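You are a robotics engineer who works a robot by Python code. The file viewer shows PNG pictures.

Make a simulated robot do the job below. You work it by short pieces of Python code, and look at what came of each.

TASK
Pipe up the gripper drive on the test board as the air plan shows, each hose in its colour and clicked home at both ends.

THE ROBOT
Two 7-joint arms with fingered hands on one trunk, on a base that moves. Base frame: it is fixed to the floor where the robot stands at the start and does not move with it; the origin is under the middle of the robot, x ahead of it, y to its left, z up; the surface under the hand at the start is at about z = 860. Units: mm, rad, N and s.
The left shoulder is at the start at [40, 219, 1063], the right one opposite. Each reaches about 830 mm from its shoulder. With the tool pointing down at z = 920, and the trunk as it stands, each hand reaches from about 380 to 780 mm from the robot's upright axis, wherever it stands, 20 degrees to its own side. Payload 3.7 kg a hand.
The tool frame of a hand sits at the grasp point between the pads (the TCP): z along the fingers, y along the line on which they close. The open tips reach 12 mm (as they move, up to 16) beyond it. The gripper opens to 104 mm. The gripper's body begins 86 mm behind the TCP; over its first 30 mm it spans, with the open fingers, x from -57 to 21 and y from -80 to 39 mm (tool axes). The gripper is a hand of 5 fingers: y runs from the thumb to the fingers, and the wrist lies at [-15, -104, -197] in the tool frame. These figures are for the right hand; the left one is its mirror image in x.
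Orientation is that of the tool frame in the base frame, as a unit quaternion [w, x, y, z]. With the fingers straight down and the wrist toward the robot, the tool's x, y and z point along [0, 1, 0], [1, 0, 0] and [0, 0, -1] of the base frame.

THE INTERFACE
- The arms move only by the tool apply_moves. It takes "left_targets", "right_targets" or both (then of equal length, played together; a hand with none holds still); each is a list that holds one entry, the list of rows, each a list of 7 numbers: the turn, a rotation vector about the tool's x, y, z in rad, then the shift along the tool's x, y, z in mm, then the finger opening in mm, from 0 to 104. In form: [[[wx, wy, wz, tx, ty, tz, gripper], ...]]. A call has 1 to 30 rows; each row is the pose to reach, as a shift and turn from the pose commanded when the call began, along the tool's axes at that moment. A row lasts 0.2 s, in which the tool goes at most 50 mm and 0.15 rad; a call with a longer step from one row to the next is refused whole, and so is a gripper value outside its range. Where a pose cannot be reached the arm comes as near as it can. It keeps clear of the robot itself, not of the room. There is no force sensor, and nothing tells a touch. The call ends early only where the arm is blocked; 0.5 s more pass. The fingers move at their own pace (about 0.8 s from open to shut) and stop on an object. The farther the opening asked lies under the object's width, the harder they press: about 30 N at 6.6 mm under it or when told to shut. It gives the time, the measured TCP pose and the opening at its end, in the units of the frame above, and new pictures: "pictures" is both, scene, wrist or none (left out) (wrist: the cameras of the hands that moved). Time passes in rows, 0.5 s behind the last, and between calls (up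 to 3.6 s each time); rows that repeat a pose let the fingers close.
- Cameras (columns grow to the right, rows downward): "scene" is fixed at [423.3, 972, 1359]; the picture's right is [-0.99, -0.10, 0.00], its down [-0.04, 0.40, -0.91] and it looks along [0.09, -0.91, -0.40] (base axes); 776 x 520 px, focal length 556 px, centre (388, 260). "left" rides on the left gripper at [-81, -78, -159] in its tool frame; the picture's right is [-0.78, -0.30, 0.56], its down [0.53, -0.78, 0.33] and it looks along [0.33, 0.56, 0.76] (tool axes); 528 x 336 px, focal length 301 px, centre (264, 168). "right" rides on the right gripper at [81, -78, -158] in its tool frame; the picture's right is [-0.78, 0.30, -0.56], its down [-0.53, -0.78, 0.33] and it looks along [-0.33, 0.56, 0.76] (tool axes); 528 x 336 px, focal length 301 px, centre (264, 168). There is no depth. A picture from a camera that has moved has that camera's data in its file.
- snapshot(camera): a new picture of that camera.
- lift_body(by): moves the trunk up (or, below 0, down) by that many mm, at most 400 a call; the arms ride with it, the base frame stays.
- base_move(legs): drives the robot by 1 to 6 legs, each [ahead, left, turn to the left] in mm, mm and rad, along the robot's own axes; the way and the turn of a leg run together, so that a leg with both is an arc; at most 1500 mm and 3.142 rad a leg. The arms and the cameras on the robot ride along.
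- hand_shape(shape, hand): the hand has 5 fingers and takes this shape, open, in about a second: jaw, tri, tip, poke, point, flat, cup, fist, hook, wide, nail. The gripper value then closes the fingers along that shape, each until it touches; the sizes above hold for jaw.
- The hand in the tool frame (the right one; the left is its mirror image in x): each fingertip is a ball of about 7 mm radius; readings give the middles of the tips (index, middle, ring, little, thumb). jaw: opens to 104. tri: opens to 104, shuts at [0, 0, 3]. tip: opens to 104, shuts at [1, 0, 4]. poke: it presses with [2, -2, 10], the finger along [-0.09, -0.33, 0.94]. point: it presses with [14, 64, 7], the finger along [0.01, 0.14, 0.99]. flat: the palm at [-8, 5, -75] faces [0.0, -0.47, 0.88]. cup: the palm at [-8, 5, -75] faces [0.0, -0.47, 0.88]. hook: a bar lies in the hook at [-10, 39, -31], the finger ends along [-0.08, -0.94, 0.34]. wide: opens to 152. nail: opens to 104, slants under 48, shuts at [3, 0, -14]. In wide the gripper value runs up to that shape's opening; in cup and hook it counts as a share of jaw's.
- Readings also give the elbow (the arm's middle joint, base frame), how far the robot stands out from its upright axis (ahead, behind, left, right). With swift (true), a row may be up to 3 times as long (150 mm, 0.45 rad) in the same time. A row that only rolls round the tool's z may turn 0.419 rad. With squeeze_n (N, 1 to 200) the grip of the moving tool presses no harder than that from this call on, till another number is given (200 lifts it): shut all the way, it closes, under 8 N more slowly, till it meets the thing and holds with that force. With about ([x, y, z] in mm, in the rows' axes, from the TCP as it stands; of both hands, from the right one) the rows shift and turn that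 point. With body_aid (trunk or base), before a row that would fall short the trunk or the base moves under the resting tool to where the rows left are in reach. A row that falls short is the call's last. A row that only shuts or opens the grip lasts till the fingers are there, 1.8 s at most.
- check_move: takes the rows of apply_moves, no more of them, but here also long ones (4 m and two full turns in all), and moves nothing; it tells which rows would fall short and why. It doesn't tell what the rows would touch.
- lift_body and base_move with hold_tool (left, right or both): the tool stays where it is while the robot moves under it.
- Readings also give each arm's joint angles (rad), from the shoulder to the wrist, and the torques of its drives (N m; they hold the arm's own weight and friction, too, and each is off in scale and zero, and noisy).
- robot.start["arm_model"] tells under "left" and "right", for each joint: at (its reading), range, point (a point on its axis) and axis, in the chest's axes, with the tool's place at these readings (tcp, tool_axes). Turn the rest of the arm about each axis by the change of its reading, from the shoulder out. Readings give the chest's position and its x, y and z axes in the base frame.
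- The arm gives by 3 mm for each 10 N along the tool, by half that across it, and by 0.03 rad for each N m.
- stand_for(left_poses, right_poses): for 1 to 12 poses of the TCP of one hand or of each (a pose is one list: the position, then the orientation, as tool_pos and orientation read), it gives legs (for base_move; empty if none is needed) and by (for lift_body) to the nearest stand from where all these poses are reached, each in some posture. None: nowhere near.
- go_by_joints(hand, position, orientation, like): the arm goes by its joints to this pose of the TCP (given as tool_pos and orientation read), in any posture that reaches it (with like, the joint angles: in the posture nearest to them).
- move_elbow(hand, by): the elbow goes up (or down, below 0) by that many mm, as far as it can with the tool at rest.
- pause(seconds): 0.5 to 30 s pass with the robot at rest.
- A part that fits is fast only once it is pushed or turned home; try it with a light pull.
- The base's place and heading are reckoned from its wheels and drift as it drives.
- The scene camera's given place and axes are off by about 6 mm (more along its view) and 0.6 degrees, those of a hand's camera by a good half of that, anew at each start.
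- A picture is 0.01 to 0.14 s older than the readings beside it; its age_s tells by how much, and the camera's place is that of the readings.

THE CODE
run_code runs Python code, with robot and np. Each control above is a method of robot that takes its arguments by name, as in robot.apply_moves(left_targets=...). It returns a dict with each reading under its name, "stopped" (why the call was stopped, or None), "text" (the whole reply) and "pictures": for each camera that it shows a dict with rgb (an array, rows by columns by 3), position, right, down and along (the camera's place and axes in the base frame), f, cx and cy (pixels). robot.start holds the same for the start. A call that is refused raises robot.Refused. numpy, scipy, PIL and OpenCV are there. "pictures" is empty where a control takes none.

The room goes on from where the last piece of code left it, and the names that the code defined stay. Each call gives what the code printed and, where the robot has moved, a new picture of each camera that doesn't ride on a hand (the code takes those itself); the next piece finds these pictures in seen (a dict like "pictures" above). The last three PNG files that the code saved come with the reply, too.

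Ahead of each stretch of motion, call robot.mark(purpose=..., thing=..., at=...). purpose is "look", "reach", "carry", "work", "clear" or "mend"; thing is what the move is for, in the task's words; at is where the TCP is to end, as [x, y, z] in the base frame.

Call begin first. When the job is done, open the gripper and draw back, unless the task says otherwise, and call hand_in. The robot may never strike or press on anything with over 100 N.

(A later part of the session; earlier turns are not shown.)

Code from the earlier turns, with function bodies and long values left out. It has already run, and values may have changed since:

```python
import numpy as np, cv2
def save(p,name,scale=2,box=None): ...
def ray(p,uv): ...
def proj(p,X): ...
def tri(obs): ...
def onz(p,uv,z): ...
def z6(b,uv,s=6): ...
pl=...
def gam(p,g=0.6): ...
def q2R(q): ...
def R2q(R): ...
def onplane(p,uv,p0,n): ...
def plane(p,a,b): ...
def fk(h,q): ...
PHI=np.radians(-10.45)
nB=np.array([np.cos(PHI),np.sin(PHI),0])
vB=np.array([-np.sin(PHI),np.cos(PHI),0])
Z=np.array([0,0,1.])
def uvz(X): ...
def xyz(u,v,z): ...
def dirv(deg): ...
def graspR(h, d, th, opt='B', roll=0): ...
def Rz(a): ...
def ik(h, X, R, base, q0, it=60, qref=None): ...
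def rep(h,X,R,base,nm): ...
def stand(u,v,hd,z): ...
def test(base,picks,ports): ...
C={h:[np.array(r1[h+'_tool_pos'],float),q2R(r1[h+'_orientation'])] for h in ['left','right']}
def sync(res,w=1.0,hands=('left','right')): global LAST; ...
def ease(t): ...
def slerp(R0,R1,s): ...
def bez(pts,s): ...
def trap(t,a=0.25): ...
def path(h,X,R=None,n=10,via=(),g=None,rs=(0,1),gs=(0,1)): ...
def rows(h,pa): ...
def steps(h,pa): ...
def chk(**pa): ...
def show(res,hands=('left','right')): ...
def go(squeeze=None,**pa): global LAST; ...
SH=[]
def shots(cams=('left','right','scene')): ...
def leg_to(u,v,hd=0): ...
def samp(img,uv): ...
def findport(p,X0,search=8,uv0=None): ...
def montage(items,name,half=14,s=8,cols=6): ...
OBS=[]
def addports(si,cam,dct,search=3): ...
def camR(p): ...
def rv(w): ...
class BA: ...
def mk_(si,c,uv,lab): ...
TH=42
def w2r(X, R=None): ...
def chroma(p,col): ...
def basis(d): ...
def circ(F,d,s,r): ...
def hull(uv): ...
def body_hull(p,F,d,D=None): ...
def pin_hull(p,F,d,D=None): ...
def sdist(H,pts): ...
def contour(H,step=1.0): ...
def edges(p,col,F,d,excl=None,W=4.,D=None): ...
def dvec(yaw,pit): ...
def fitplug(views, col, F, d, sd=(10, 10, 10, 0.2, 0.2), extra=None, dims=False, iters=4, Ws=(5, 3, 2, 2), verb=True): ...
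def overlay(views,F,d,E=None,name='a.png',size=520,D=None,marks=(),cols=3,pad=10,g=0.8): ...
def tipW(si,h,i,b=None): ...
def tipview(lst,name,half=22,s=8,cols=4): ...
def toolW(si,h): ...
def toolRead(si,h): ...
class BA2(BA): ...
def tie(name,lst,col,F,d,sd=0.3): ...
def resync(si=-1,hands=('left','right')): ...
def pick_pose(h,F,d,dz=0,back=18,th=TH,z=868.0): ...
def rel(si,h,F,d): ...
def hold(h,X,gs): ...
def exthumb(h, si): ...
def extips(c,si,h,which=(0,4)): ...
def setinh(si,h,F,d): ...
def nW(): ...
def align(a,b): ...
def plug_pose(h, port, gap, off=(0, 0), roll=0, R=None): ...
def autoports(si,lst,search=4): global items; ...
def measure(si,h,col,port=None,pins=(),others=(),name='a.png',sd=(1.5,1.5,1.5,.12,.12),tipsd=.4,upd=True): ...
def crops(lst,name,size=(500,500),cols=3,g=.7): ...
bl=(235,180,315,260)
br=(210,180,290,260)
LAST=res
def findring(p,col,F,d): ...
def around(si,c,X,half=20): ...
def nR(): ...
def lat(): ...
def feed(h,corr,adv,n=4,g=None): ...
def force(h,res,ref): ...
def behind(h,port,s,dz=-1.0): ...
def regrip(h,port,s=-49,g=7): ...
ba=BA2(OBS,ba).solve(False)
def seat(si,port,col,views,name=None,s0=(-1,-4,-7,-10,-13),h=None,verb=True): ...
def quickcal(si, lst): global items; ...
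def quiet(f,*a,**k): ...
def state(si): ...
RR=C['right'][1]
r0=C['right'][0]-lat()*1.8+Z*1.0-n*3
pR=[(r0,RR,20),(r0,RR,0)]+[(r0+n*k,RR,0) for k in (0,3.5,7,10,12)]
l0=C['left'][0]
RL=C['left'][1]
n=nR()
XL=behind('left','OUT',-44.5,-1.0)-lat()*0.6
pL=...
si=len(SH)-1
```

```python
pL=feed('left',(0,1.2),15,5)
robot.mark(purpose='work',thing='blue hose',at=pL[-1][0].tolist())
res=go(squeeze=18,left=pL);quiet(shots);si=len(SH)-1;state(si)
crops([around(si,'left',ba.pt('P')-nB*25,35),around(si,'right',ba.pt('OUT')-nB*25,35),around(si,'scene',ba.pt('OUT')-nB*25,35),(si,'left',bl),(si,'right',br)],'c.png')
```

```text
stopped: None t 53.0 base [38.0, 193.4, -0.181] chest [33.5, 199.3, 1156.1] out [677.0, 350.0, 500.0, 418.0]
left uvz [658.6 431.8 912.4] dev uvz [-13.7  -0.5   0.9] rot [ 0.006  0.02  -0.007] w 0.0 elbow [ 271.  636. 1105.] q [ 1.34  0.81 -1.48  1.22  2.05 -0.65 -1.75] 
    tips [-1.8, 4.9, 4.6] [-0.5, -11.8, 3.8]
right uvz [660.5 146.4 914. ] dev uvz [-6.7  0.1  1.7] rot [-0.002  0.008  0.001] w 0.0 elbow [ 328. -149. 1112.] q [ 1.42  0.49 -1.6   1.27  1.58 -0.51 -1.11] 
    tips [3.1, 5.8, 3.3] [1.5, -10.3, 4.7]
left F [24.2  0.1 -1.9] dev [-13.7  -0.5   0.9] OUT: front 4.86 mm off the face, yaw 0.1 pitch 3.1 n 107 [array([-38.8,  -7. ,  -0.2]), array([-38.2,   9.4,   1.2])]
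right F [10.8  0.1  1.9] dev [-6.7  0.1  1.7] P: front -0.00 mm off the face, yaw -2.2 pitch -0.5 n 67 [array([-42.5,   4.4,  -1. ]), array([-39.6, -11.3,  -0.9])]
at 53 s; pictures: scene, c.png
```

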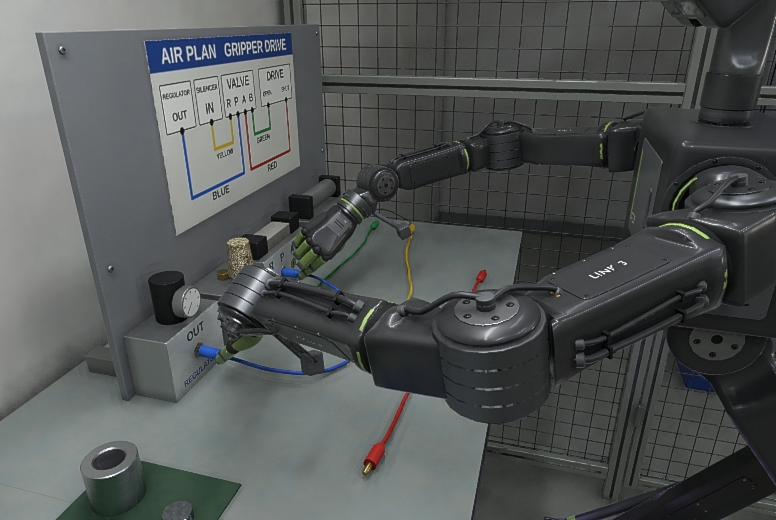

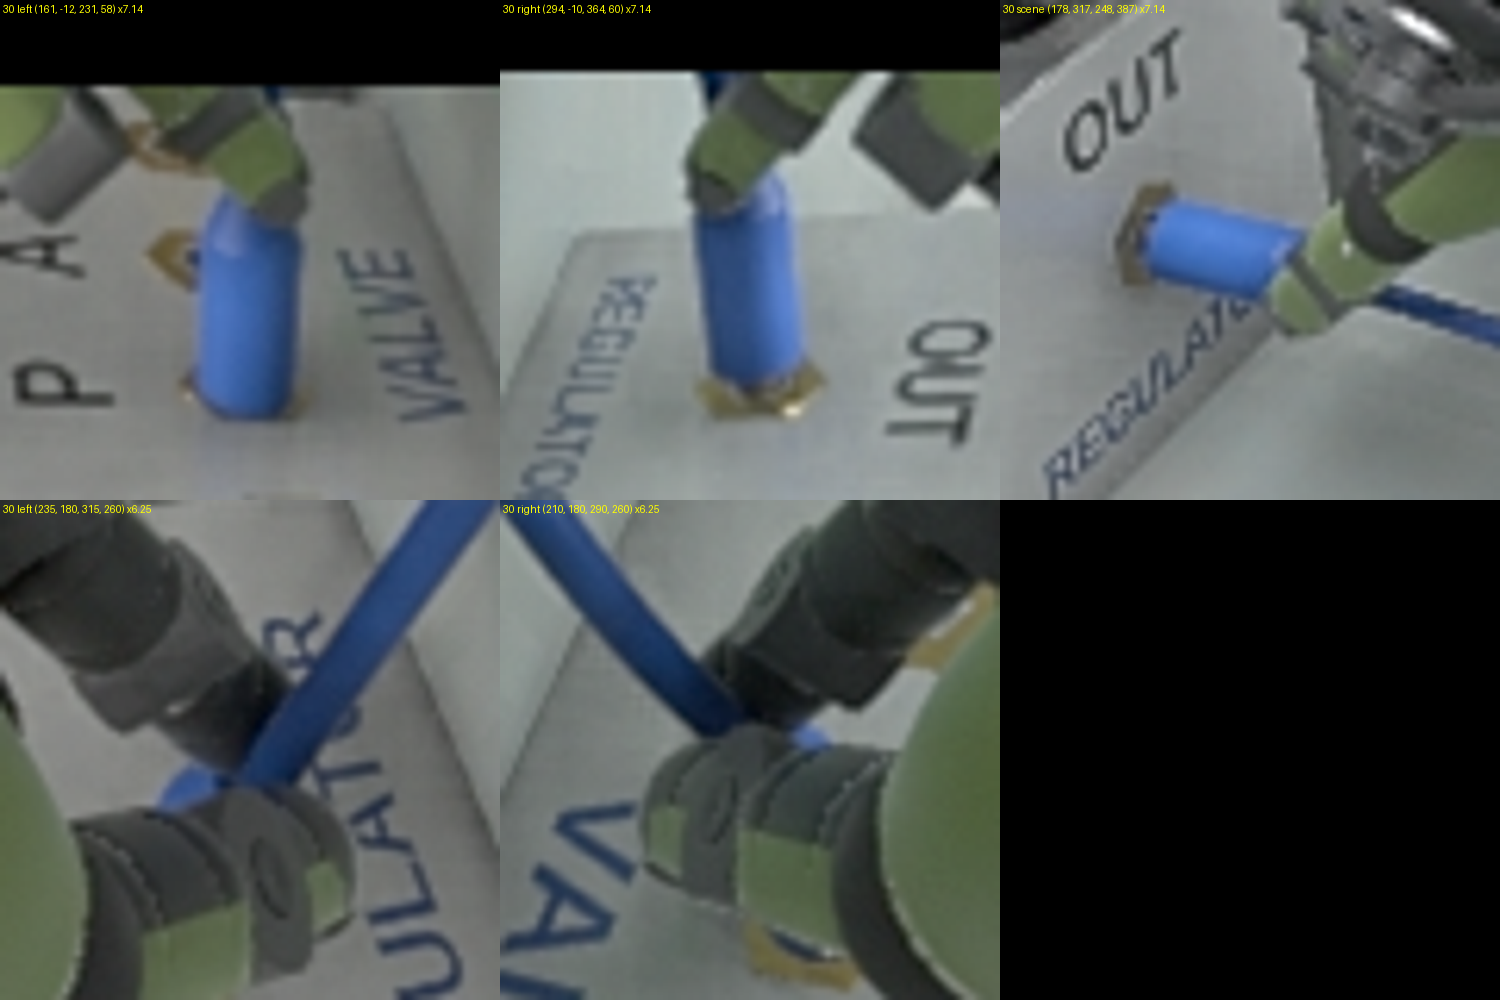

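```python
l0,RL=C['left'];pL=[(l0+Z*k-nR()*min(k,1.5),RL,0) for k in (1.5,3,4.2)]
robot.mark(purpose='work',thing='blue hose',at=pL[-1][0].tolist())
res=go(squeeze=18,left=pL);quiet(shots);si=len(SH)-1;state(si)
crops([around(si,'left',ba.pt('P')-nB*25,35),around(si,'right',ba.pt('OUT')-nB*25,35),around(si,'scene',ba.pt('OUT')-nB*25,35),(si,'left',bl),(si,'right',br)],'c.png')
```

```text
stopped: None t 54.1 base [38.4, 193.3, -0.181] chest [36.0, 198.2, 1158.1] out [678.0, 349.0, 499.0, 419.0]
left uvz [663.2 432.1 913.7] dev uvz [-7.6 -0.3 -2. ] rot [ 0.006  0.016 -0.003] w 0.0 elbow [ 268.  634. 1108.] q [ 1.35  0.8  -1.47  1.22  2.05 -0.65 -1.75] 
    tips [-1.9, 5.1, 4.6] [-0.5, -11.8, 3.8]
right uvz [661.6 147.4 913.7] dev uvz [-5.6  1.1  1.4] rot [-0.001  0.011  0.004] w 0.0 elbow [ 325. -153. 1114.] q [ 1.42  0.49 -1.6   1.27  1.58 -0.51 -1.1 ] 
    tips [1.9, 4.0, 3.9] [1.5, -10.3, 4.7]
left F [14.7  0.1  0.2] dev [-7.6 -0.3 -2. ] OUT: front 0.38 mm off the face, yaw -0.8 pitch -0.6 n 105 [array([-39.1,  -7.6,  -0.4]), array([-38.8,   9.1,   1.1])]
right F [15.2  0.3  1.7] dev [-5.6  1.1  1.4] P: front 0.17 mm off the face, yaw -2.2 pitch -0.2 n 67 [array([-40.7,   2.7,  -1.7]), array([-39.2, -11.3,  -2. ])]
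at 54 s; pictures: scene, c.png
```

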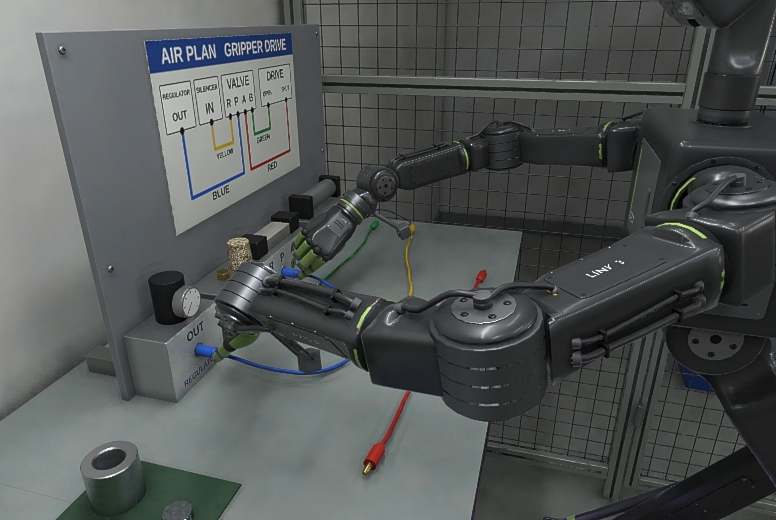

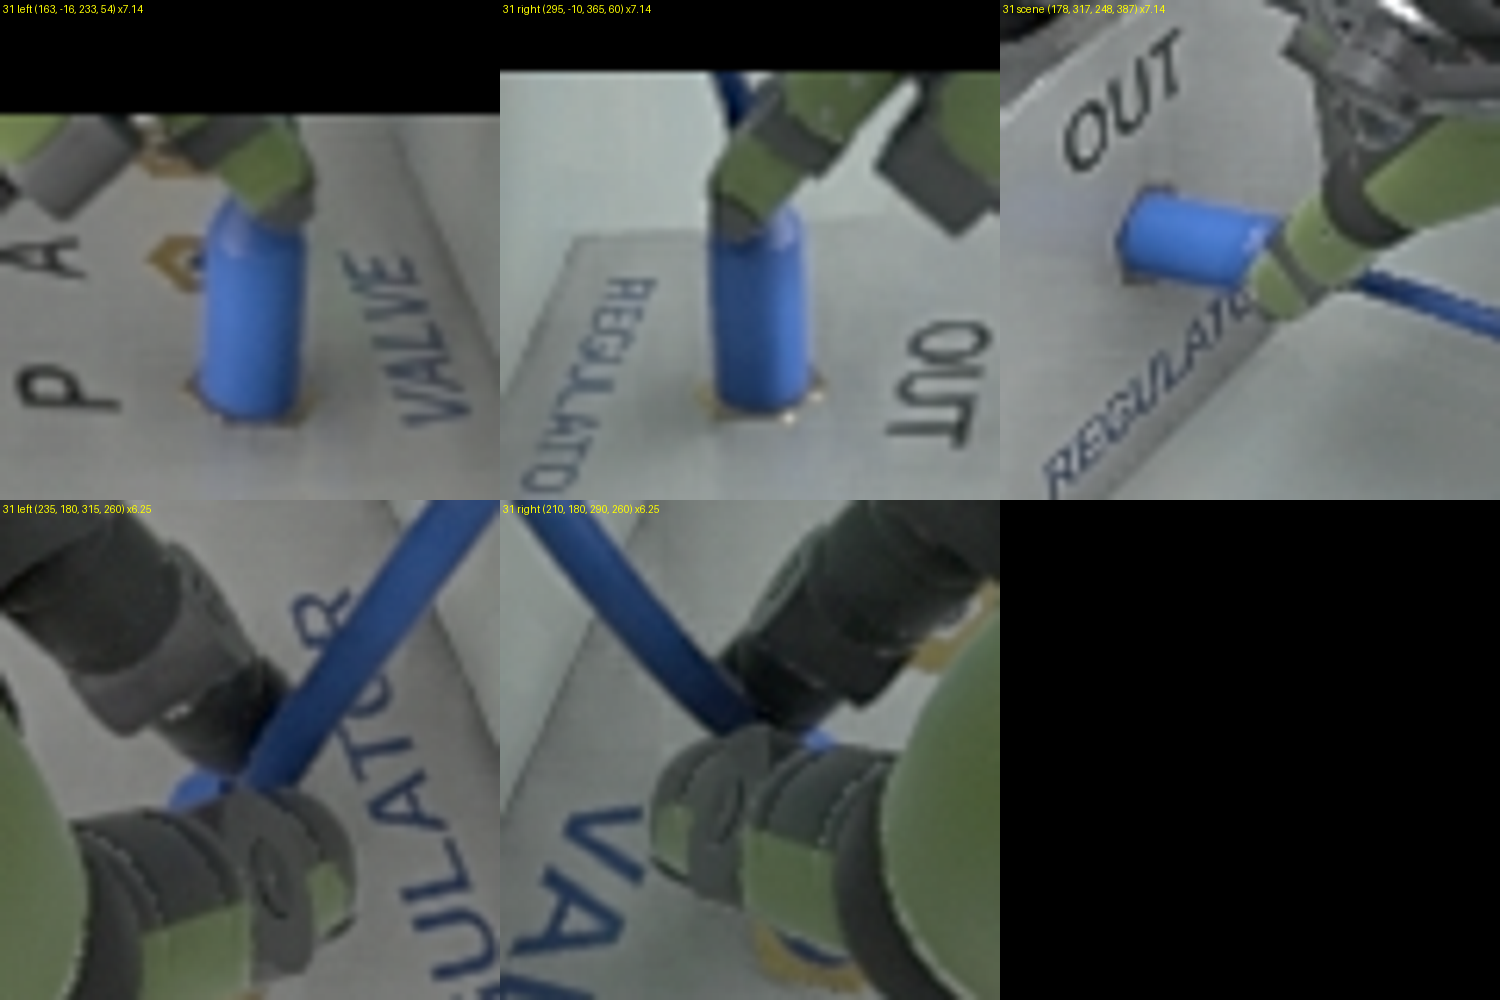

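```python
pL=feed('left',(0,-1),-16,3);pR=feed('right',(0,0),-15,3)
robot.mark(purpose='work',thing='blue hose',at=pL[-1][0].tolist())
res=go(squeeze=18,left=pL,right=pR);quiet(shots);si=len(SH)-1;state(si)
crops([around(si,'left',ba.pt('P')-nB*25,35),around(si,'right',ba.pt('OUT')-nB*25,35),around(si,'scene',ba.pt('OUT')-nB*25,35),(si,'left',bl),(si,'right',br)],'c.png')
```

```text
stopped: None t 55.4 base [38.8, 193.2, -0.181] chest [42.6, 197.1, 1156.3] out [673.0, 345.0, 511.0, 430.0]
left uvz [657.8 433.7 914.9] dev uvz [3.  1.3 0.2] rot [ 0.002  0.001 -0.001] w 0.0 elbow [ 258.  645. 1111.] q [ 1.34  0.85 -1.48  1.3   2.01 -0.61 -1.71] 
    tips [-1.4, 5.4, 5.1] [0.0, -11.2, 3.8]
right uvz [658.4 145.2 913.8] dev uvz [ 6.1 -1.2  1.5] rot [ 0.001 -0.001  0.001] w 0.0 elbow [ 324. -158. 1117.] q [ 1.43  0.53 -1.62  1.35  1.49 -0.49 -1.  ] 
    tips [5.8, 4.9, 4.9] [3.9, -10.1, 4.1]
left F [-6.   2.4  1.1] dev [3.  1.3 0.2] OUT: front 0.48 mm off the face, yaw -2.3 pitch -0.5 n 116 [array([-42.7,  -7.2,  -0.7]), array([-43.3,   9.1,   1.2])]
right F [-8.3 -2.4 -0.6] dev [ 6.1 -1.2  1.5] P: front 0.18 mm off the face, yaw -1.1 pitch 1.1 n 70 [array([-45.6,   2.7,  -3.2]), array([-44.3, -12. ,  -1.3])]
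at 55 s; pictures: scene, c.png
```

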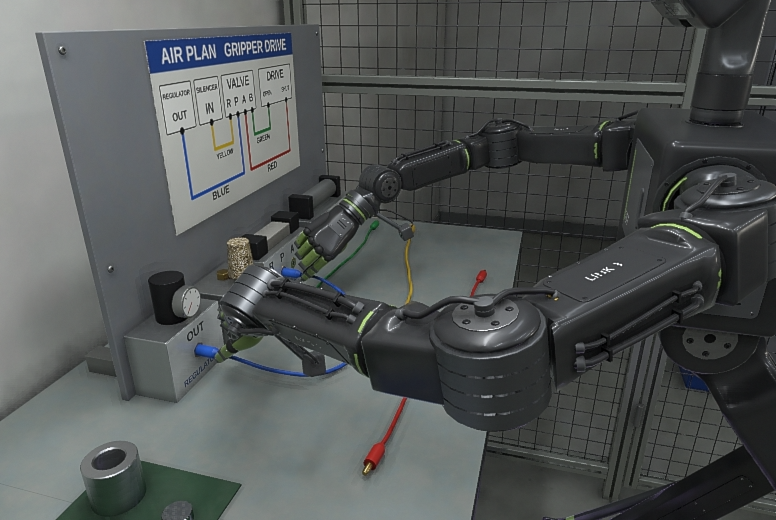

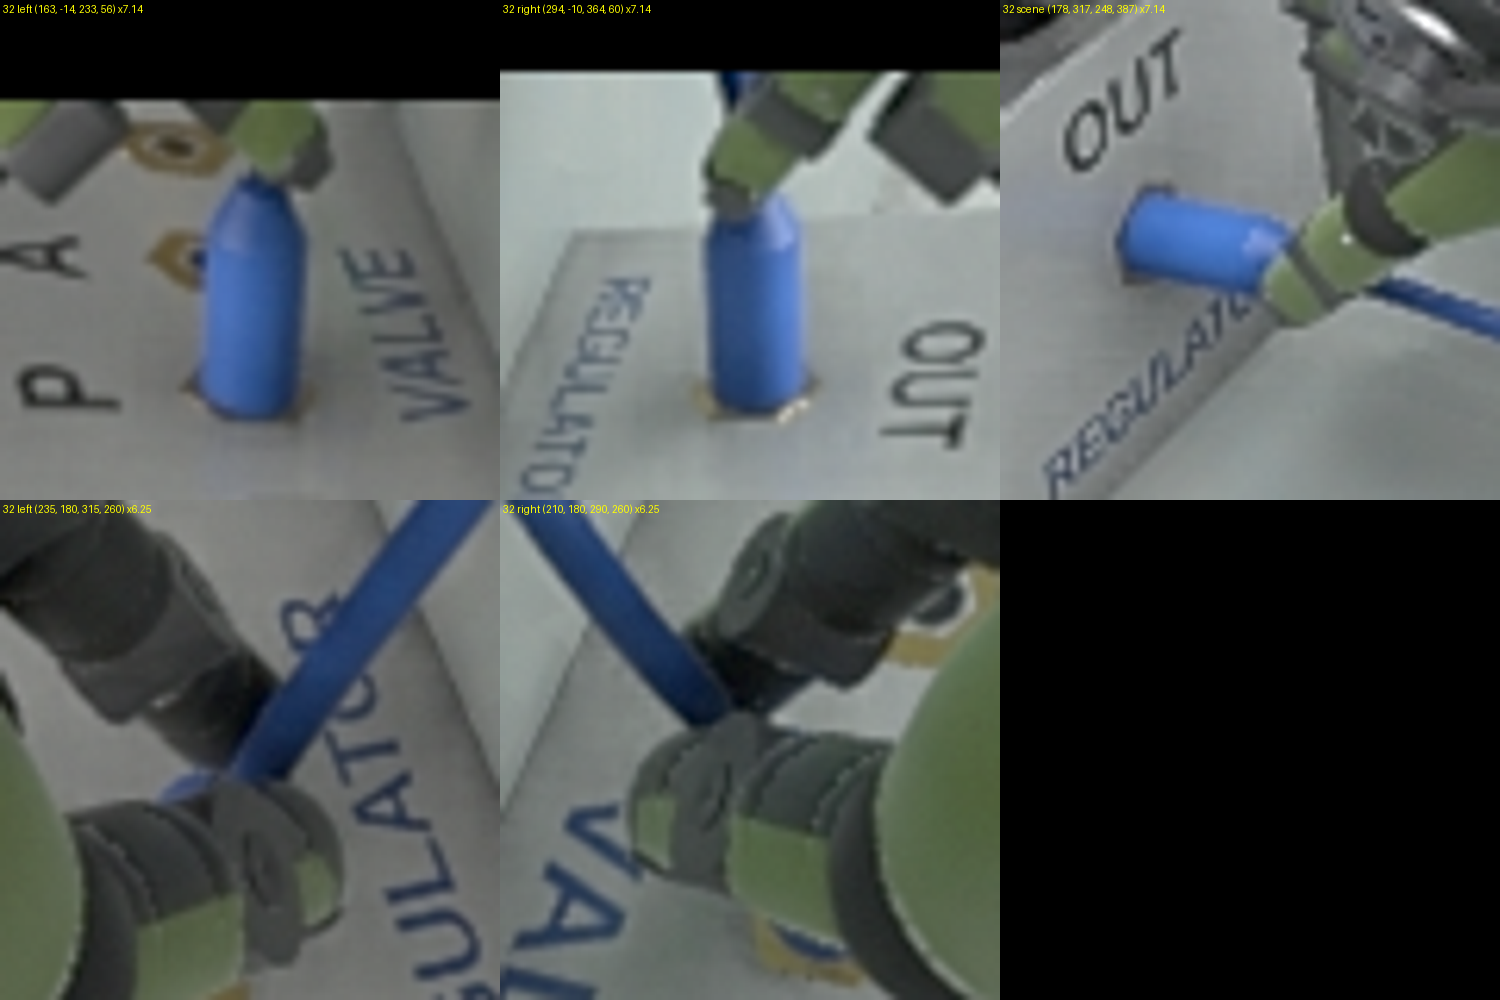

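```python
n=nR()
def leave(h,dz=95,back=30,side=0,g=36,nn=6):
    p0,R=C[h];X=p0+Z*dz-n*back+lat()*side
    return [(p0+n*2,R,26),(p0+n*2,R,g)]+[(bez([p0,p0+Z*dz*.6,X],trap((i+1)/nn)),R,g) for i in range(nn)]
pL=leave('left',nn=4);pR=leave('right',nn=4)
robot.mark(purpose='clear',thing='blue hose',at=pL[-1][0].tolist())
res=go(left=pL,right=pR);d=shots();si=len(SH)-1
save(d['left'],'l.png',2);save(d['right'],'r.png',2)
crops([(0,'right',(440,140,528,228)),(2,'right',(440,140,528,228)),(0,'scene',(270,0,390,120)),(3,'right',(250,260,400,336)),(4,'right',(240,260,400,336)),(3,'scene',(440,380,600,520))],'c.png',g=.6)
```

```text
stopped: None t 58.1 base [38.3, 193.3, -0.181] chest [40.7, 197.9, 1154.9] out [640.0, 347.0, 535.0, 452.0]
left uvz [ 623.9  434.2 1011.3] dev uvz [-0.9  1.6  1.6] rot [ 0.003  0.003 -0.003] w 35.9 elbow [ 235.  672. 1157.] q [ 1.57  0.97 -1.54  1.51  1.95 -0.71 -1.47] 
    tips [0.3, 24.5, 3.6] [-0.6, -26.6, 2.9]
right uvz [ 621.2  146.4 1008. ] dev uvz [-1.  -0.1  0.7] rot [0.002 0.006 0.001] w 37.1 elbow [ 310. -185. 1168.] q [ 1.62  0.62 -1.61  1.56  1.48 -0.64 -0.81] 
    tips [-0.2, 24.4, 4.2] [-0.1, -26.1, 2.4]
shot 33
at 58 s; pictures: scene, l.png, r.png, c.png
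```

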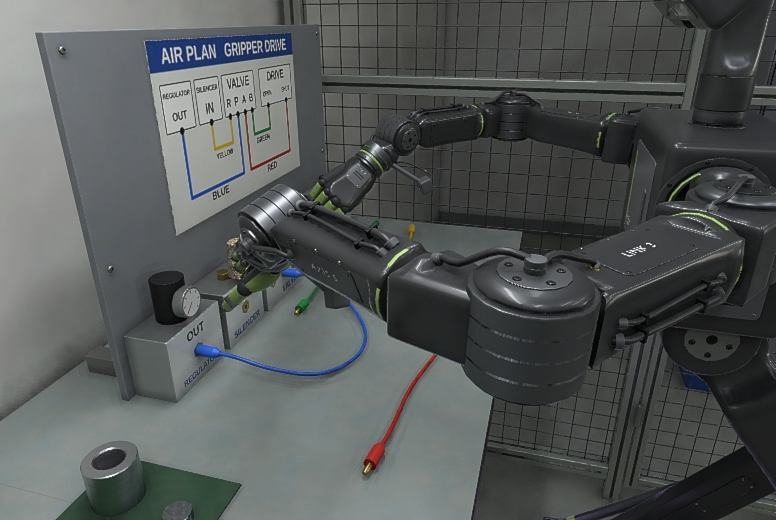

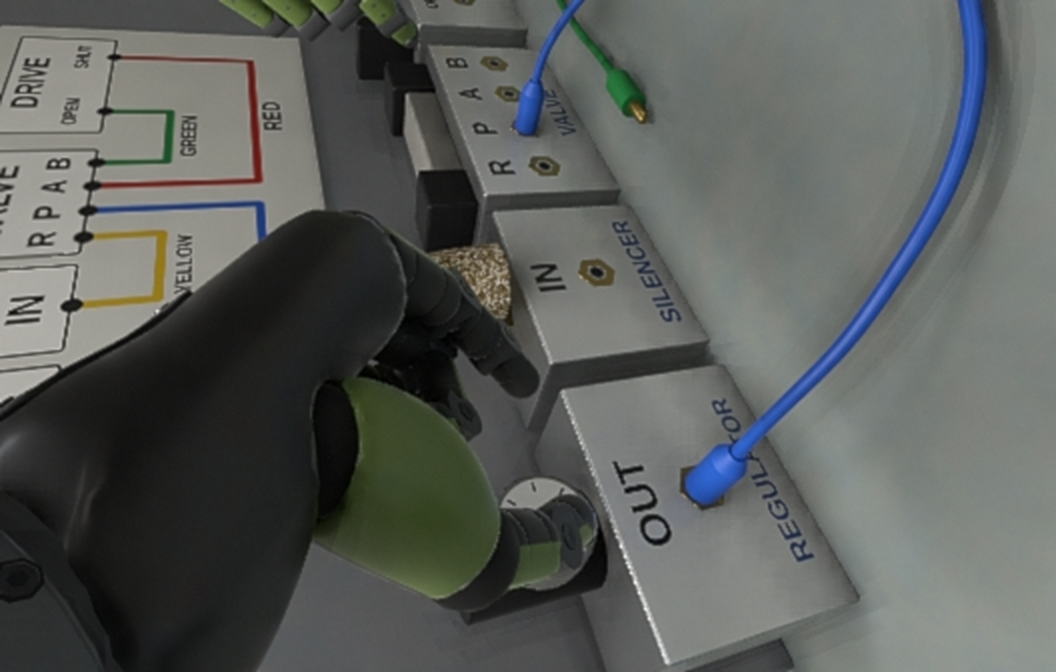

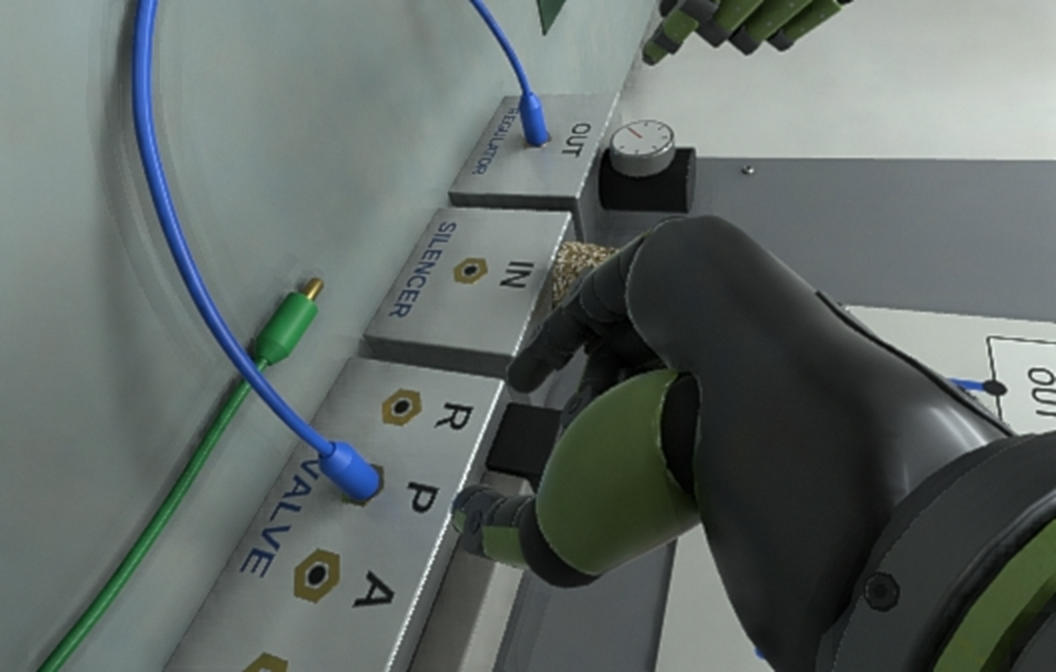

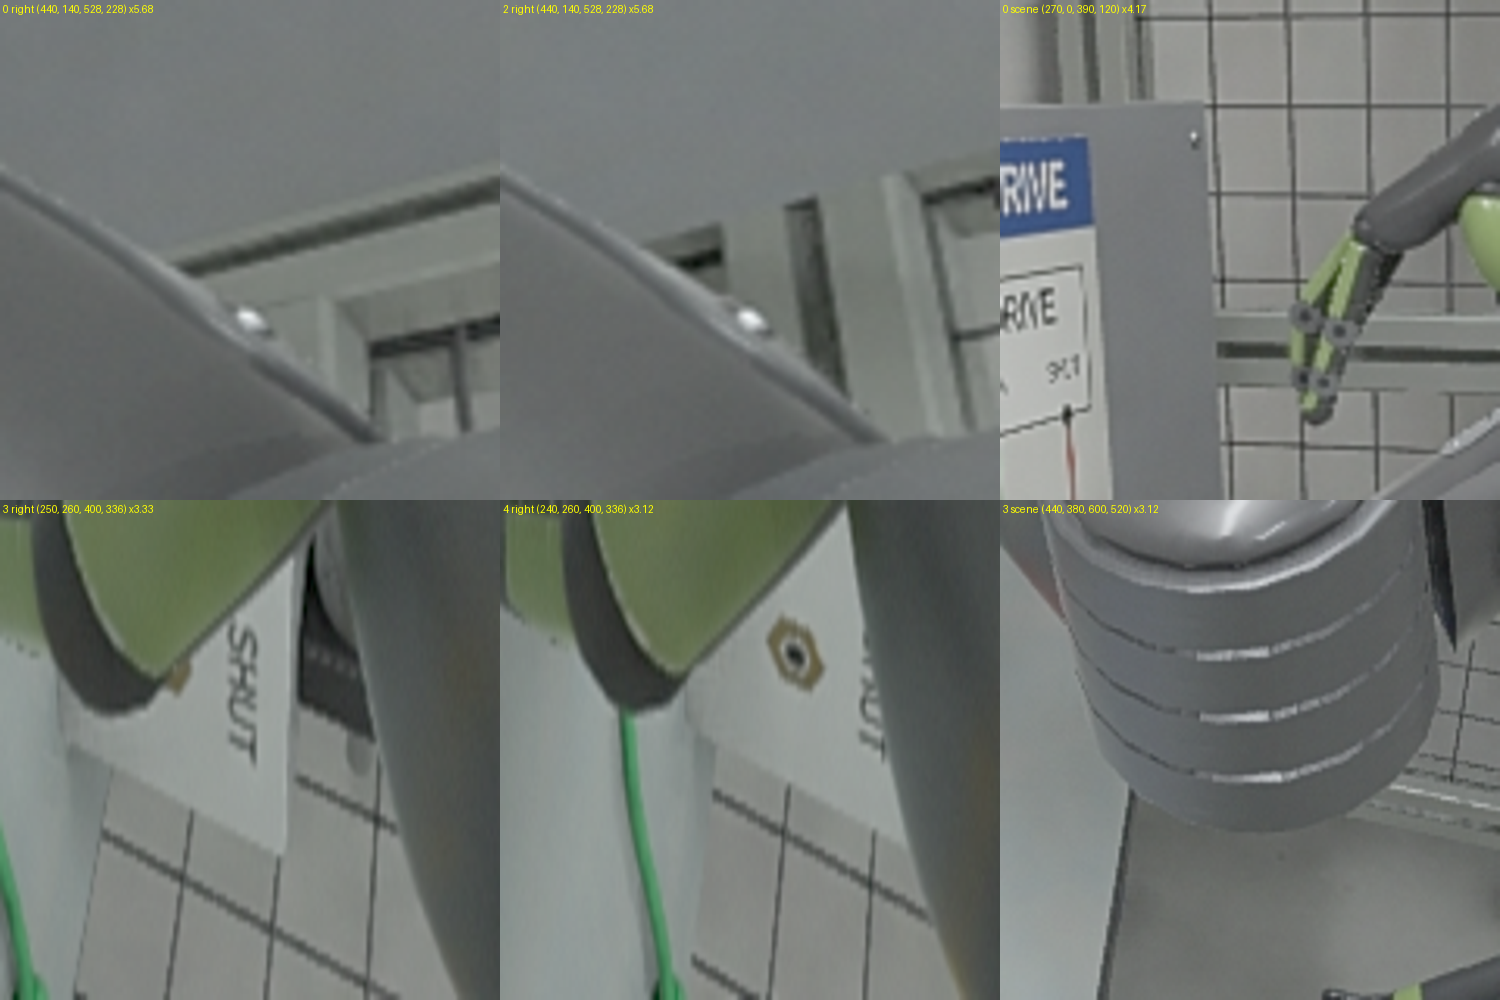

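```python
c3,c4,cs=ba.cam(3,'right'),ba.cam(4,'right'),ba.cam(0,'scene')
for a,b in [((305.5,317.6),(330.6,310.3)),((332,326.9),(357.4,318.1))]:
    X,e=tri([(c3,a),(c4,b)]);print(uvz(X).round(0),e)
for v in (-450,-500,-550,-600):
    A=[onplane(cs,(270+x/4.17,y/4.17),vB*v,vB) for x,y in [(290,13),(292,103),(294,195),(296,287)]]
    B=[onplane(c3,u,vB*v,vB) for u in [(305.5,317.6),(332,326.9)]]
    print(v,'scene pitch',np.diff([a[2] for a in A]).round(1),'hand pitch',(B[1]-B[0])[2].round(1),'rail z',onplane(cs,(330,84),vB*v,vB)[2].round(0),onplane(ba.cam(0,'right'),(440+400/5.68,140+212/5.68),vB*v,vB).round(0),'bottom',onplane(cs,(490,443),vB*v,vB)[2].round(0))
# the other plugs from the first scene picture
PLG={}
for k,col in [('greenL','green'),('greenR','green'),('yellowL','yellow'),('yellowR','yellow'),('redL','red'),('redR','red')]:
    f,b,_=[onz(cs,u,868) for u in pl[k]];dd=(f-b)/np.linalg.norm(f-b)
    F,dd,E,D=fitplug([(cs,None)],col,f,dd,sd=(6,6,.3,.15,.01));PLG[k]=(F,dd)
print('table corners',[uvz(onz(cs,u,860)).round(0) for u in [(521,231),(472,519),(352,216)]])
```

```text
[ 777. -408.  892.] [array([-0.1,  0.3]), array([ 0.1, -0.3])]
[ 790. -435.  942.] [array([ 0. , -0.1]), array([-0. ,  0.1])]
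-450 scene pitch [-51.3 -53.9 -55.6] hand pitch 55.0 rail z 1196.0 [ 879. -620. 1214.] bottom 67.0
-500 scene pitch [-53.  -55.8 -57.4] hand pitch 59.6 rail z 1190.0 [ 926. -679. 1195.] bottom 23.0
-550 scene pitch [-54.7 -57.6 -59.3] hand pitch 64.1 rail z 1184.0 [ 973. -739. 1176.] bottom -21.0
-600 scene pitch [-56.4 -59.4 -61.2] hand pitch 68.6 rail z 1179.0 [1019. -798. 1157.] bottom -64.0
green front [674.05  95.28 867.98] uvz [645.59 215.96 867.98] yaw 80.1 pitch 0.0 sig [1.24 2.41 0.3 ] [3.5 0.6] n [19] rms [np.float64(0.33)] []
green front [ 583.98 -387.92  867.95] uvz [ 644.66 -275.57  867.95] yaw -99.0 pitch -0.0 sig [0.85 2.47 0.3 ] [3.5 0.6] n [21] rms [np.float64(0.37)] []
yellow front [477.02 121.26 868.  ] uvz [447.11 205.77 868.  ] yaw 91.3 pitch 0.1 sig [0.45 2.01 0.3 ] [1.5 0.6] n [27] rms [np.float64(0.21)] []
yellow front [ 488.89 -366.33  867.96] uvz [ 547.22 -271.58  867.96] yaw -88.8 pitch 0.0 sig [0.91 4.54 0.3 ] [3.4 0.6] n [13] rms [np.float64(0.33)] []
red front [495.27 464.52 867.99] uvz [402.8  546.65 867.99] yaw 73.4 pitch 0.1 sig [0.26 0.48 0.3 ] [0.9 0.6] n [60] rms [np.float64(0.19)] []
red front [325.15 -96.12 867.98] uvz [337.19 -35.55 867.98] yaw -106.9 pitch -0.1 sig [0.61 1.51 0.3 ] [2.2 0.6] n [29] rms [np.float64(0.33)] []
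table corners [array([ 276., -339.,  860.]), array([274., 586., 860.]), array([ 732., -338.,  860.])]
at 58 s; pictures: none, as the robot has not moved
```

```python
def shoulder(h,b): return np.array([b[0],b[1],b[3]])+Rz(b[2])@np.array([38.6,219 if h=='left' else -219,0])
L1,L2=317.5,293.0
def evalpose(h,X,R,b):
    Wp=np.array(X)+R@np.array([15 if h=='left' else -15,-104,-197.]);Sx=shoulder(h,b);dv=Wp-Sx;dd=np.linalg.norm(dv);e=dv/dd
    if dd>605: return dd,9,np.zeros(3)*np.nan,0
    a=(L1**2-L2**2+dd**2)/(2*dd);rr=np.sqrt(L1**2-a*a);o=np.cross(Z,e);o/=np.linalg.norm(o);o*=1 if h=='left' else -1;up=np.cross(e,o);up*=np.sign(up[2])
    ax=R@np.array([0,.6045,.7966]);out=[]
    for sw in np.radians([-30,-15,0,15]):
        El=Sx+e*a+rr*(o*np.cos(sw)+up*np.sin(sw));f=(Wp-El)/L2;out.append((np.arccos(f@ax),El))
    return dd,min(o_[0] for o_ in out),out[2][1],out[2][0]
def pp(h,k,shift=(0,0,0),th=TH):
    F,dd=PLG[k];R=graspR(h,dd,th);return h,F-dd*18+xyz(*shift)+Z*3,R
def ip(h,port): return h,ba.pt(port)-nB*17+Z*3,graspR(h,nB,TH)
sets={'green':[pp('right','greenR'),pp('right','greenR',(-10,-45,160)),pp('left','greenL',(0,-120,0)),ip('left','B'),ip('right','OPEN')],
'yellow':[pp('right','yellowR'),pp('left','yellowL'),ip('left','IN'),ip('right','R')],
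'yellowpick':[pp('right','yellowR'),pp('left','yellowL')],
'redpick':[pp('right','redR'),pp('left','redL')],'redins':[ip('left','A'),ip('right','SHUT')]}
for nm,ps in sets.items():
    out=[]
    for u in range(-240,41,20):
        for v in range(20,381,20):
            for hd in (-25,-20,-15,-10,-5,0,5,10):
                b=stand(u,v,hd,1156);ev=[evalpose(*p,b) for p in ps]
                if max(e[0] for e in ev)>600: continue
                ve=min(uvz(e[2])[1] for e,p in zip(ev,ps) if p[0]=='right')
                m=min((595-max(e[0] for e in ev))/30,(2.0-max(e[3] for e in ev))/.1,(ve+330)/25,(min(e[0] for e in ev)-290)/40)
                out.append((round(m,2),u,v,hd,[int(e[0]) for e in ev],[round(e[3],2) for e in ev],int(ve)))
    out.sort(reverse=True);print(nm);[print('  ',o[:5],np.array(o[5]),o[6]) for o in out[:4]]
```

```text
green
   (np.float64(0.9), 40, 120, -15, [533, 514, 563, 467, 553]) [1.12 1.25 1.69 0.54 0.67] -307
   (np.float64(0.8), 40, 100, -20, [551, 530, 532, 442, 570]) [1.1  1.24 1.77 0.55 0.69] -302
   (np.float64(0.78), 20, 100, -15, [552, 531, 565, 479, 571]) [1.1  1.24 1.64 0.51 0.69] -303
   (np.float64(0.75), 40, 120, -20, [552, 533, 544, 448, 572]) [1.06 1.2  1.76 0.56 0.72] -290
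yellow
   (np.float64(0.76), -20, 260, 0, [463, 572, 559, 555]) [0.85 1.91 0.55 0.57] -242
   (np.float64(0.71), 0, 260, 5, [432, 573, 558, 516]) [0.88 1.91 0.55 0.52] -251
   (np.float64(0.71), 0, 220, 10, [401, 557, 573, 502]) [0.99 1.91 0.61 0.5 ] -286
   (np.float64(0.7), 20, 260, 10, [403, 573, 558, 478]) [0.89 1.91 0.54 0.5 ] -254
yellowpick
   (np.float64(1.94), -120, 120, -5, [536, 536]) [0.95 1.81] -275
   (np.float64(1.73), -120, 100, -5, [534, 526]) [0.98 1.81] -286
   (np.float64(1.57), -120, 140, -5, [538, 547]) [0.91 1.8 ] -262
   (np.float64(1.54), -100, 160, -5, [523, 543]) [0.92 1.85] -266
redpick
   (np.float64(4.13), -220, 280, -5, [471, 471]) [1.55 1.41] -104
   (np.float64(4.04), -200, 360, -10, [467, 453]) [1.42 1.6 ] -70
   (np.float64(4.03), -200, 280, -5, [452, 452]) [1.6  1.46] -114
   (np.float64(4.03), -220, 260, -5, [473, 468]) [1.58 1.38] -110
redins
   (np.float64(1.4), 40, 180, 5, [548, 542]) [0.49 0.92] -294
   (np.float64(1.31), 40, 200, 5, [555, 552]) [0.49 0.98] -274
   (np.float64(1.27), 40, 180, 0, [529, 556]) [0.5  0.95] -285
   (np.float64(1.16), 20, 160, 5, [560, 550]) [0.5  0.91] -300
at 58 s; pictures: none, as the robot has not moved
```

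```python
items=[];autoports(33,{'left':['IN','R','B'],'right':['IN','R','A']});ba=BA2(OBS,ba).solve(False)
resync()
def basepose(): 
    x,y,a=LAST['robot x, y, heading'];return np.array([x,y,0]),Rz(a)
def preplace(X,R,u,v,hd):
    # pose now that rides to (X,R) when the base goes to that stand
    b0,R0=basepose();b1=xyz(u,v,0);R1=Rz(PHI+np.radians(hd));M=R0@R1.T
    return b0+M@(X-b1),M@R
XR,RR=pick_pose('right',*PLG['greenR'],dz=45)
GST=(30,118,-16)
XL,RL=preplace(xyz(625,215,1000),graspR('left',dirv(45),TH),*GST)
print(uvz(XR),uvz(XL))
pR=path('right',XR,RR,16,via=[xyz(600,-50,1020),XR+Z*80-nB*10],g=36);pL=path('left',XL,RL,16,g=36)
chk(left=pL,right=pR)
```

```text
[ 644.2269 -256.4716  916.5079] [ 547.4611  455.0431 1000.    ]
left max step (np.float64(6.7), 0.104)
right max step (np.float64(48.0), 0.129)
every row is in reach
left fingertips at the last pose, as now bent (base frame): [[645.0, 338.0, 996.0], [605.0, 327.0, 1040.0], [606.0, 334.0, 1056.0], [607.0, 338.0, 1070.0], [600.0, 362.0, 997.0]]
right fingertips at the last pose, as now bent (base frame): [[612.0, -377.0, 913.0], [588.0, -344.0, 957.0], [584.0, -351.0, 974.0], [581.0, -354.0, 986.0], [562.0, -368.0, 914.0]]
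at 58 s; pictures: scene
```

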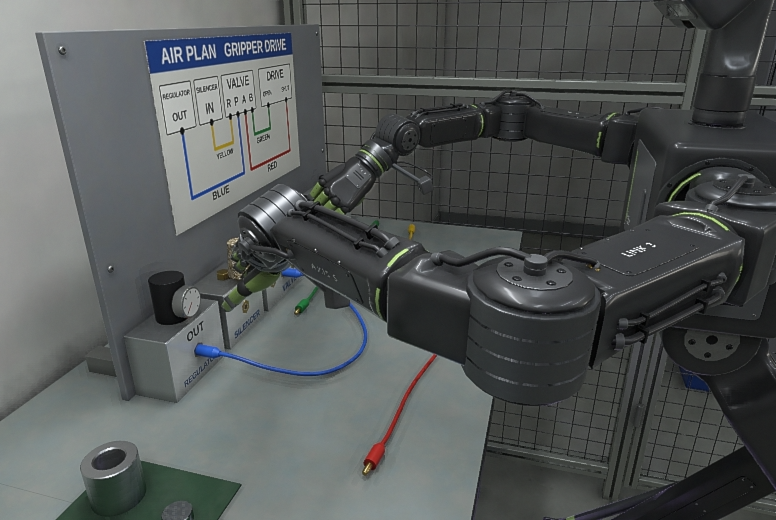

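```python
robot.mark(purpose='reach',thing='green hose',at=XR.tolist())
res=go(left=pL,right=pR)
d=shots()
save(d['right'],'r.png',2)
```

```text
stopped: None t 62.3 base [38.3, 193.3, -0.181] chest [40.0, 197.4, 1157.7] out [693.0, 346.0, 498.0, 507.0]
left uvz [548.1 453.4 998.5] dev uvz [ 0.7 -1.6 -1.5] rot [-0.002  0.002  0.002] w 35.9 elbow [ 275.  635. 1175.] q [ 1.66  0.8  -1.68  1.97  0.67 -1.53  0.65] 
    tips [0.3, 24.5, 3.6] [-0.6, -26.6, 2.9]
right uvz [ 644.8 -256.5  916.9] dev uvz [ 0.6 -0.   0.4] rot [ 0.002 -0.     0.002] w 37.1 elbow [ 265. -240. 1128.] q [ 1.44  0.84 -1.64  1.26  0.59 -1.11  0.48] 
    tips [-0.2, 24.4, 4.2] [-0.1, -26.1, 2.4]
shot 34
at 62 s; pictures: scene, r.png
```

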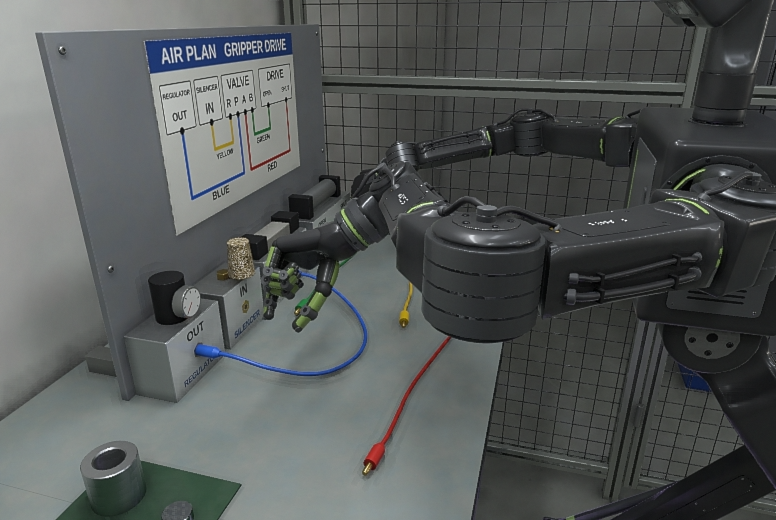

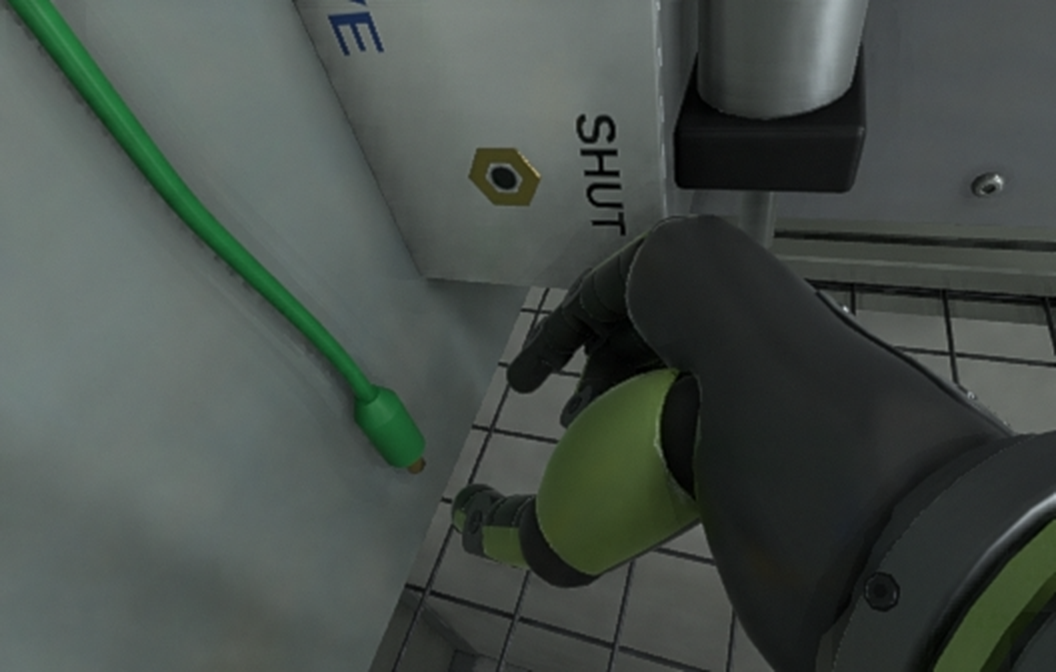

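```python
si=len(SH)-1;items=[];autoports(si,{'right':['SHUT']});ba=BA2(OBS,ba).solve(False);print(items[0][2])
def findplug(si,h,col,F,d,extra_views=(),name='a.png',sd=6,z=867.8):
    v=[(ba.cam(si,h),None)]+list(extra_views);F=np.array([F[0],F[1],z])
    # coarse: best overlap with the colour
    p=v[0][0];ch=chroma(p,col);m=np.clip(ch/np.percentile(ch[ch>15],50),0,1) if (ch>15).any() else ch*0;best=None;a,b=basis(d)
    for s in np.arange(-3*sd,3*sd+.1,3.):
        for t in np.arange(-2*sd,2*sd+.1,2.):
            H=body_hull(p,F+d*s+a*t,d);pts,nn=contour(H,2.)
            sc_=(samp(m[...,None],pts-2.5*nn)-samp(m[...,None],pts+2.5*nn)).mean()
            if best is None or sc_>best[0]: best=(sc_,F+d*s+a*t)
    F,d,E,D=fitplug(v,col,best[1],d,sd=(5,5,.3,.25,.012),Ws=(5,3,2,2,2),iters=5);overlay(v,F,d,E,name,size=420);return F,d
FR,dR=findplug(si,'right','green',*PLG['greenR'],extra_views=[(ba.cam(0,'scene'),None)])
resync();XR,RR=pick_pose('right',FR,dR,z=867.0,back=19);print(uvz(XR-C['right'][0]))
```

```text
34rightSHUT [-0.3  0.6]
green front [ 582.7  -389.55  867.64] uvz [ 643.69 -277.4   867.64] yaw -100.1 pitch -0.4 sig [0.16 0.53 0.27] [0.5 0.6] n [96, 21] rms [np.float64(0.14), np.float64(0.43)] []
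[ -1.9711  -1.1402 -46.1201]
at 62 s; pictures: a.png
```

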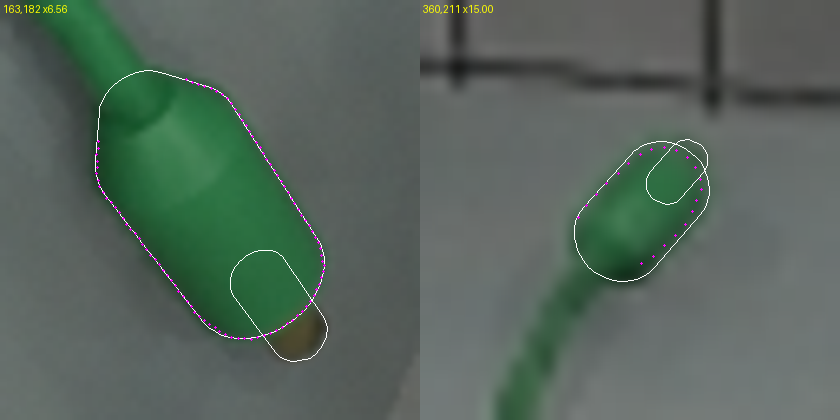

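```python
def pickpath(h,X,R,n=4):
    return path(h,X,R,n,via=[X+Z*22],g=32)+[(X.copy(),R,32),(X.copy(),R,0)]
robot.mark(purpose='reach',thing='green hose',at=XR.tolist())
res=go(squeeze=10,right=pickpath('right',XR,RR))
d=shots();si=len(SH)-1
items=[];autoports(si,{'right':['SHUT']});ba=BA2(OBS,ba).solve(False);print(items[0][2])
setinh(si,'right',FR,dR);FR,dR=measure(si,'right','green',name='a.png');print(rel(si,'right',FR,dR))
save(d['right'],'r.png',2)
```

```text
stopped: None t 64.1 base [38.3, 193.3, -0.181] chest [40.3, 196.7, 1153.8] out [686.0, 349.0, 498.0, 500.0]
left uvz [547.9 453.9 998.4] dev uvz [-0.6  0.1 -0.5] rot [-0.     0.002  0.   ] w 35.9 elbow [ 277.  635. 1172.] q [ 1.66  0.8  -1.68  1.97  0.68 -1.53  0.64] 
    tips [0.3, 24.5, 3.6] [-0.6, -26.6, 2.9]
right uvz [ 643.2 -257.3  871.4] dev uvz [-0.3  0.   0.9] rot [-0.     0.     0.002] w 21.5 elbow [ 272. -233. 1111.] q [ 1.4   0.8  -1.7   1.21  0.55 -1.06  0.57] 
    tips [-0.3, 18.2, 4.2] [0.2, -18.9, 2.8]
shot 35
35rightSHUT [-1.2  1.9]
right in hand [-13.24  -1.67  16.85] [-0.739 -0.002  0.674]
green front [ 582.89 -389.29  867.9 ] uvz [ 643.83 -277.11  867.9 ] yaw -100.3 pitch 0.2 sig [0.48 1.2  0.42] [1.3 1. ] n [49] rms [np.float64(0.21)] []
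  ring [242.4 207.6] 0 extra res []
right in hand [-13.19  -1.52  16.46] [-0.746 -0.005  0.666]
[array([-17.9,  19.5,  -0.2]), array([-19.1, -17.4,   0.5])]
at 64 s; pictures: scene, a.png, r.png
```

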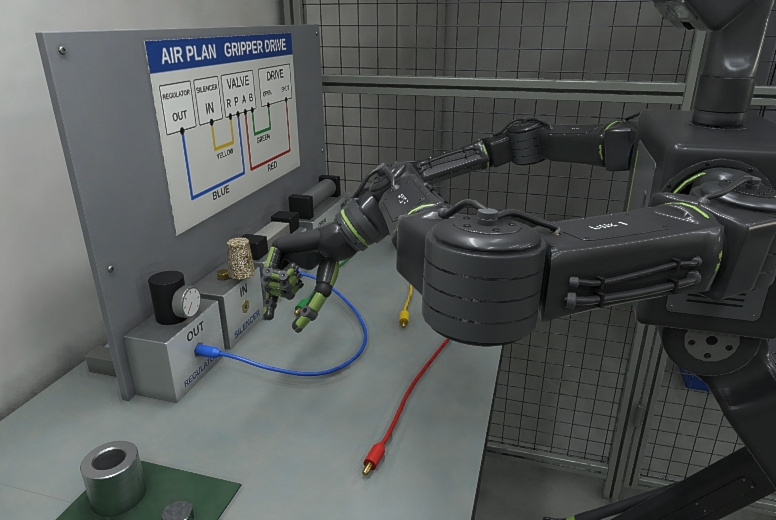

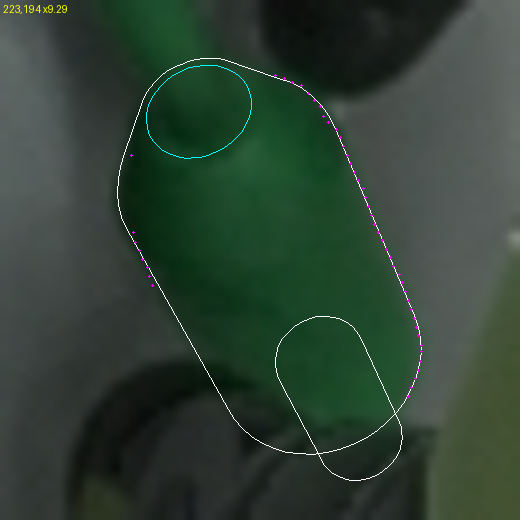

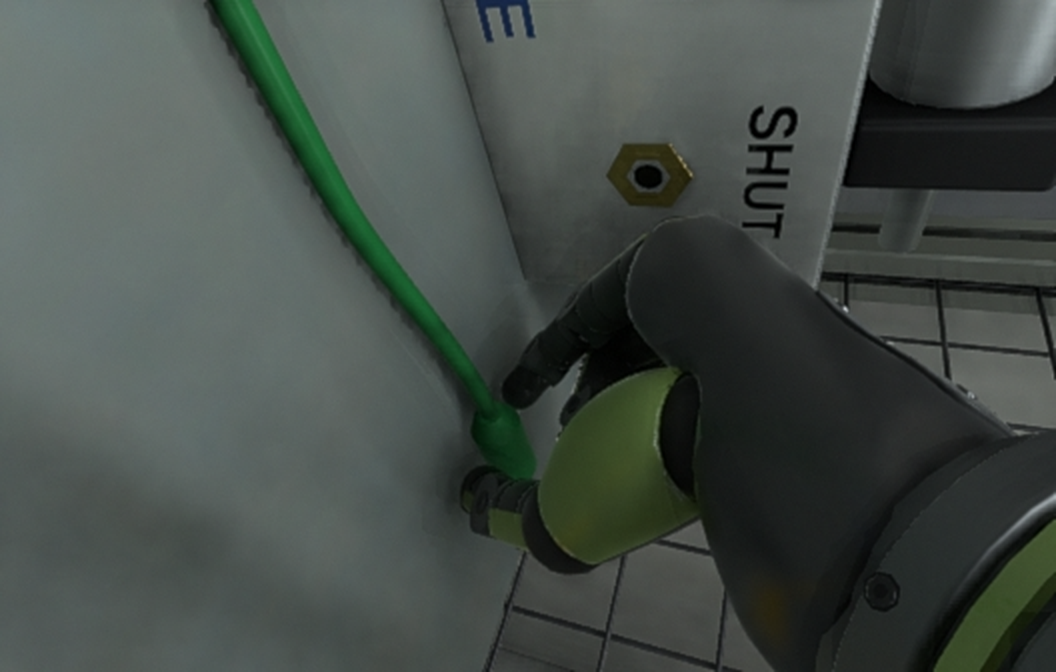

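```python
for a,b in [((952/2,357/2),(1050/2,352/2))]:
    X,e=tri([(ba.cam(34,'right'),a),(ba.cam(35,'right'),b)]);print(uvz(X).round(0),e)
print('post',[uvz(onplane(ba.cam(35,'right'),u,vB*-400,vB)).round(0) for u in [(490,120),(490,135)]])
p0,R0=C['right'];XR=p0+xyz(-12,-32,190)
pR=[(p0.copy(),R0,0)]*2+path('right',XR,R0,9,via=[p0+xyz(-3,-5,60)])
chk(right=pR)
```

```text
[ 827. -405. 1098.] [array([ 0.1, -1.3]), array([-0.2,  1.4])]
post [array([ 912., -400., 1072.]), array([ 885., -400., 1070.])]
right max step (np.float64(34.5), 0.0)
every row is in reach
right fingertips at the last pose, as now bent (base frame): [[585.0, -406.0, 1057.0], [569.0, -374.0, 1100.0], [565.0, -381.0, 1118.0], [563.0, -385.0, 1131.0], [549.0, -399.0, 1058.0]]
at 64 s; pictures: scene
```

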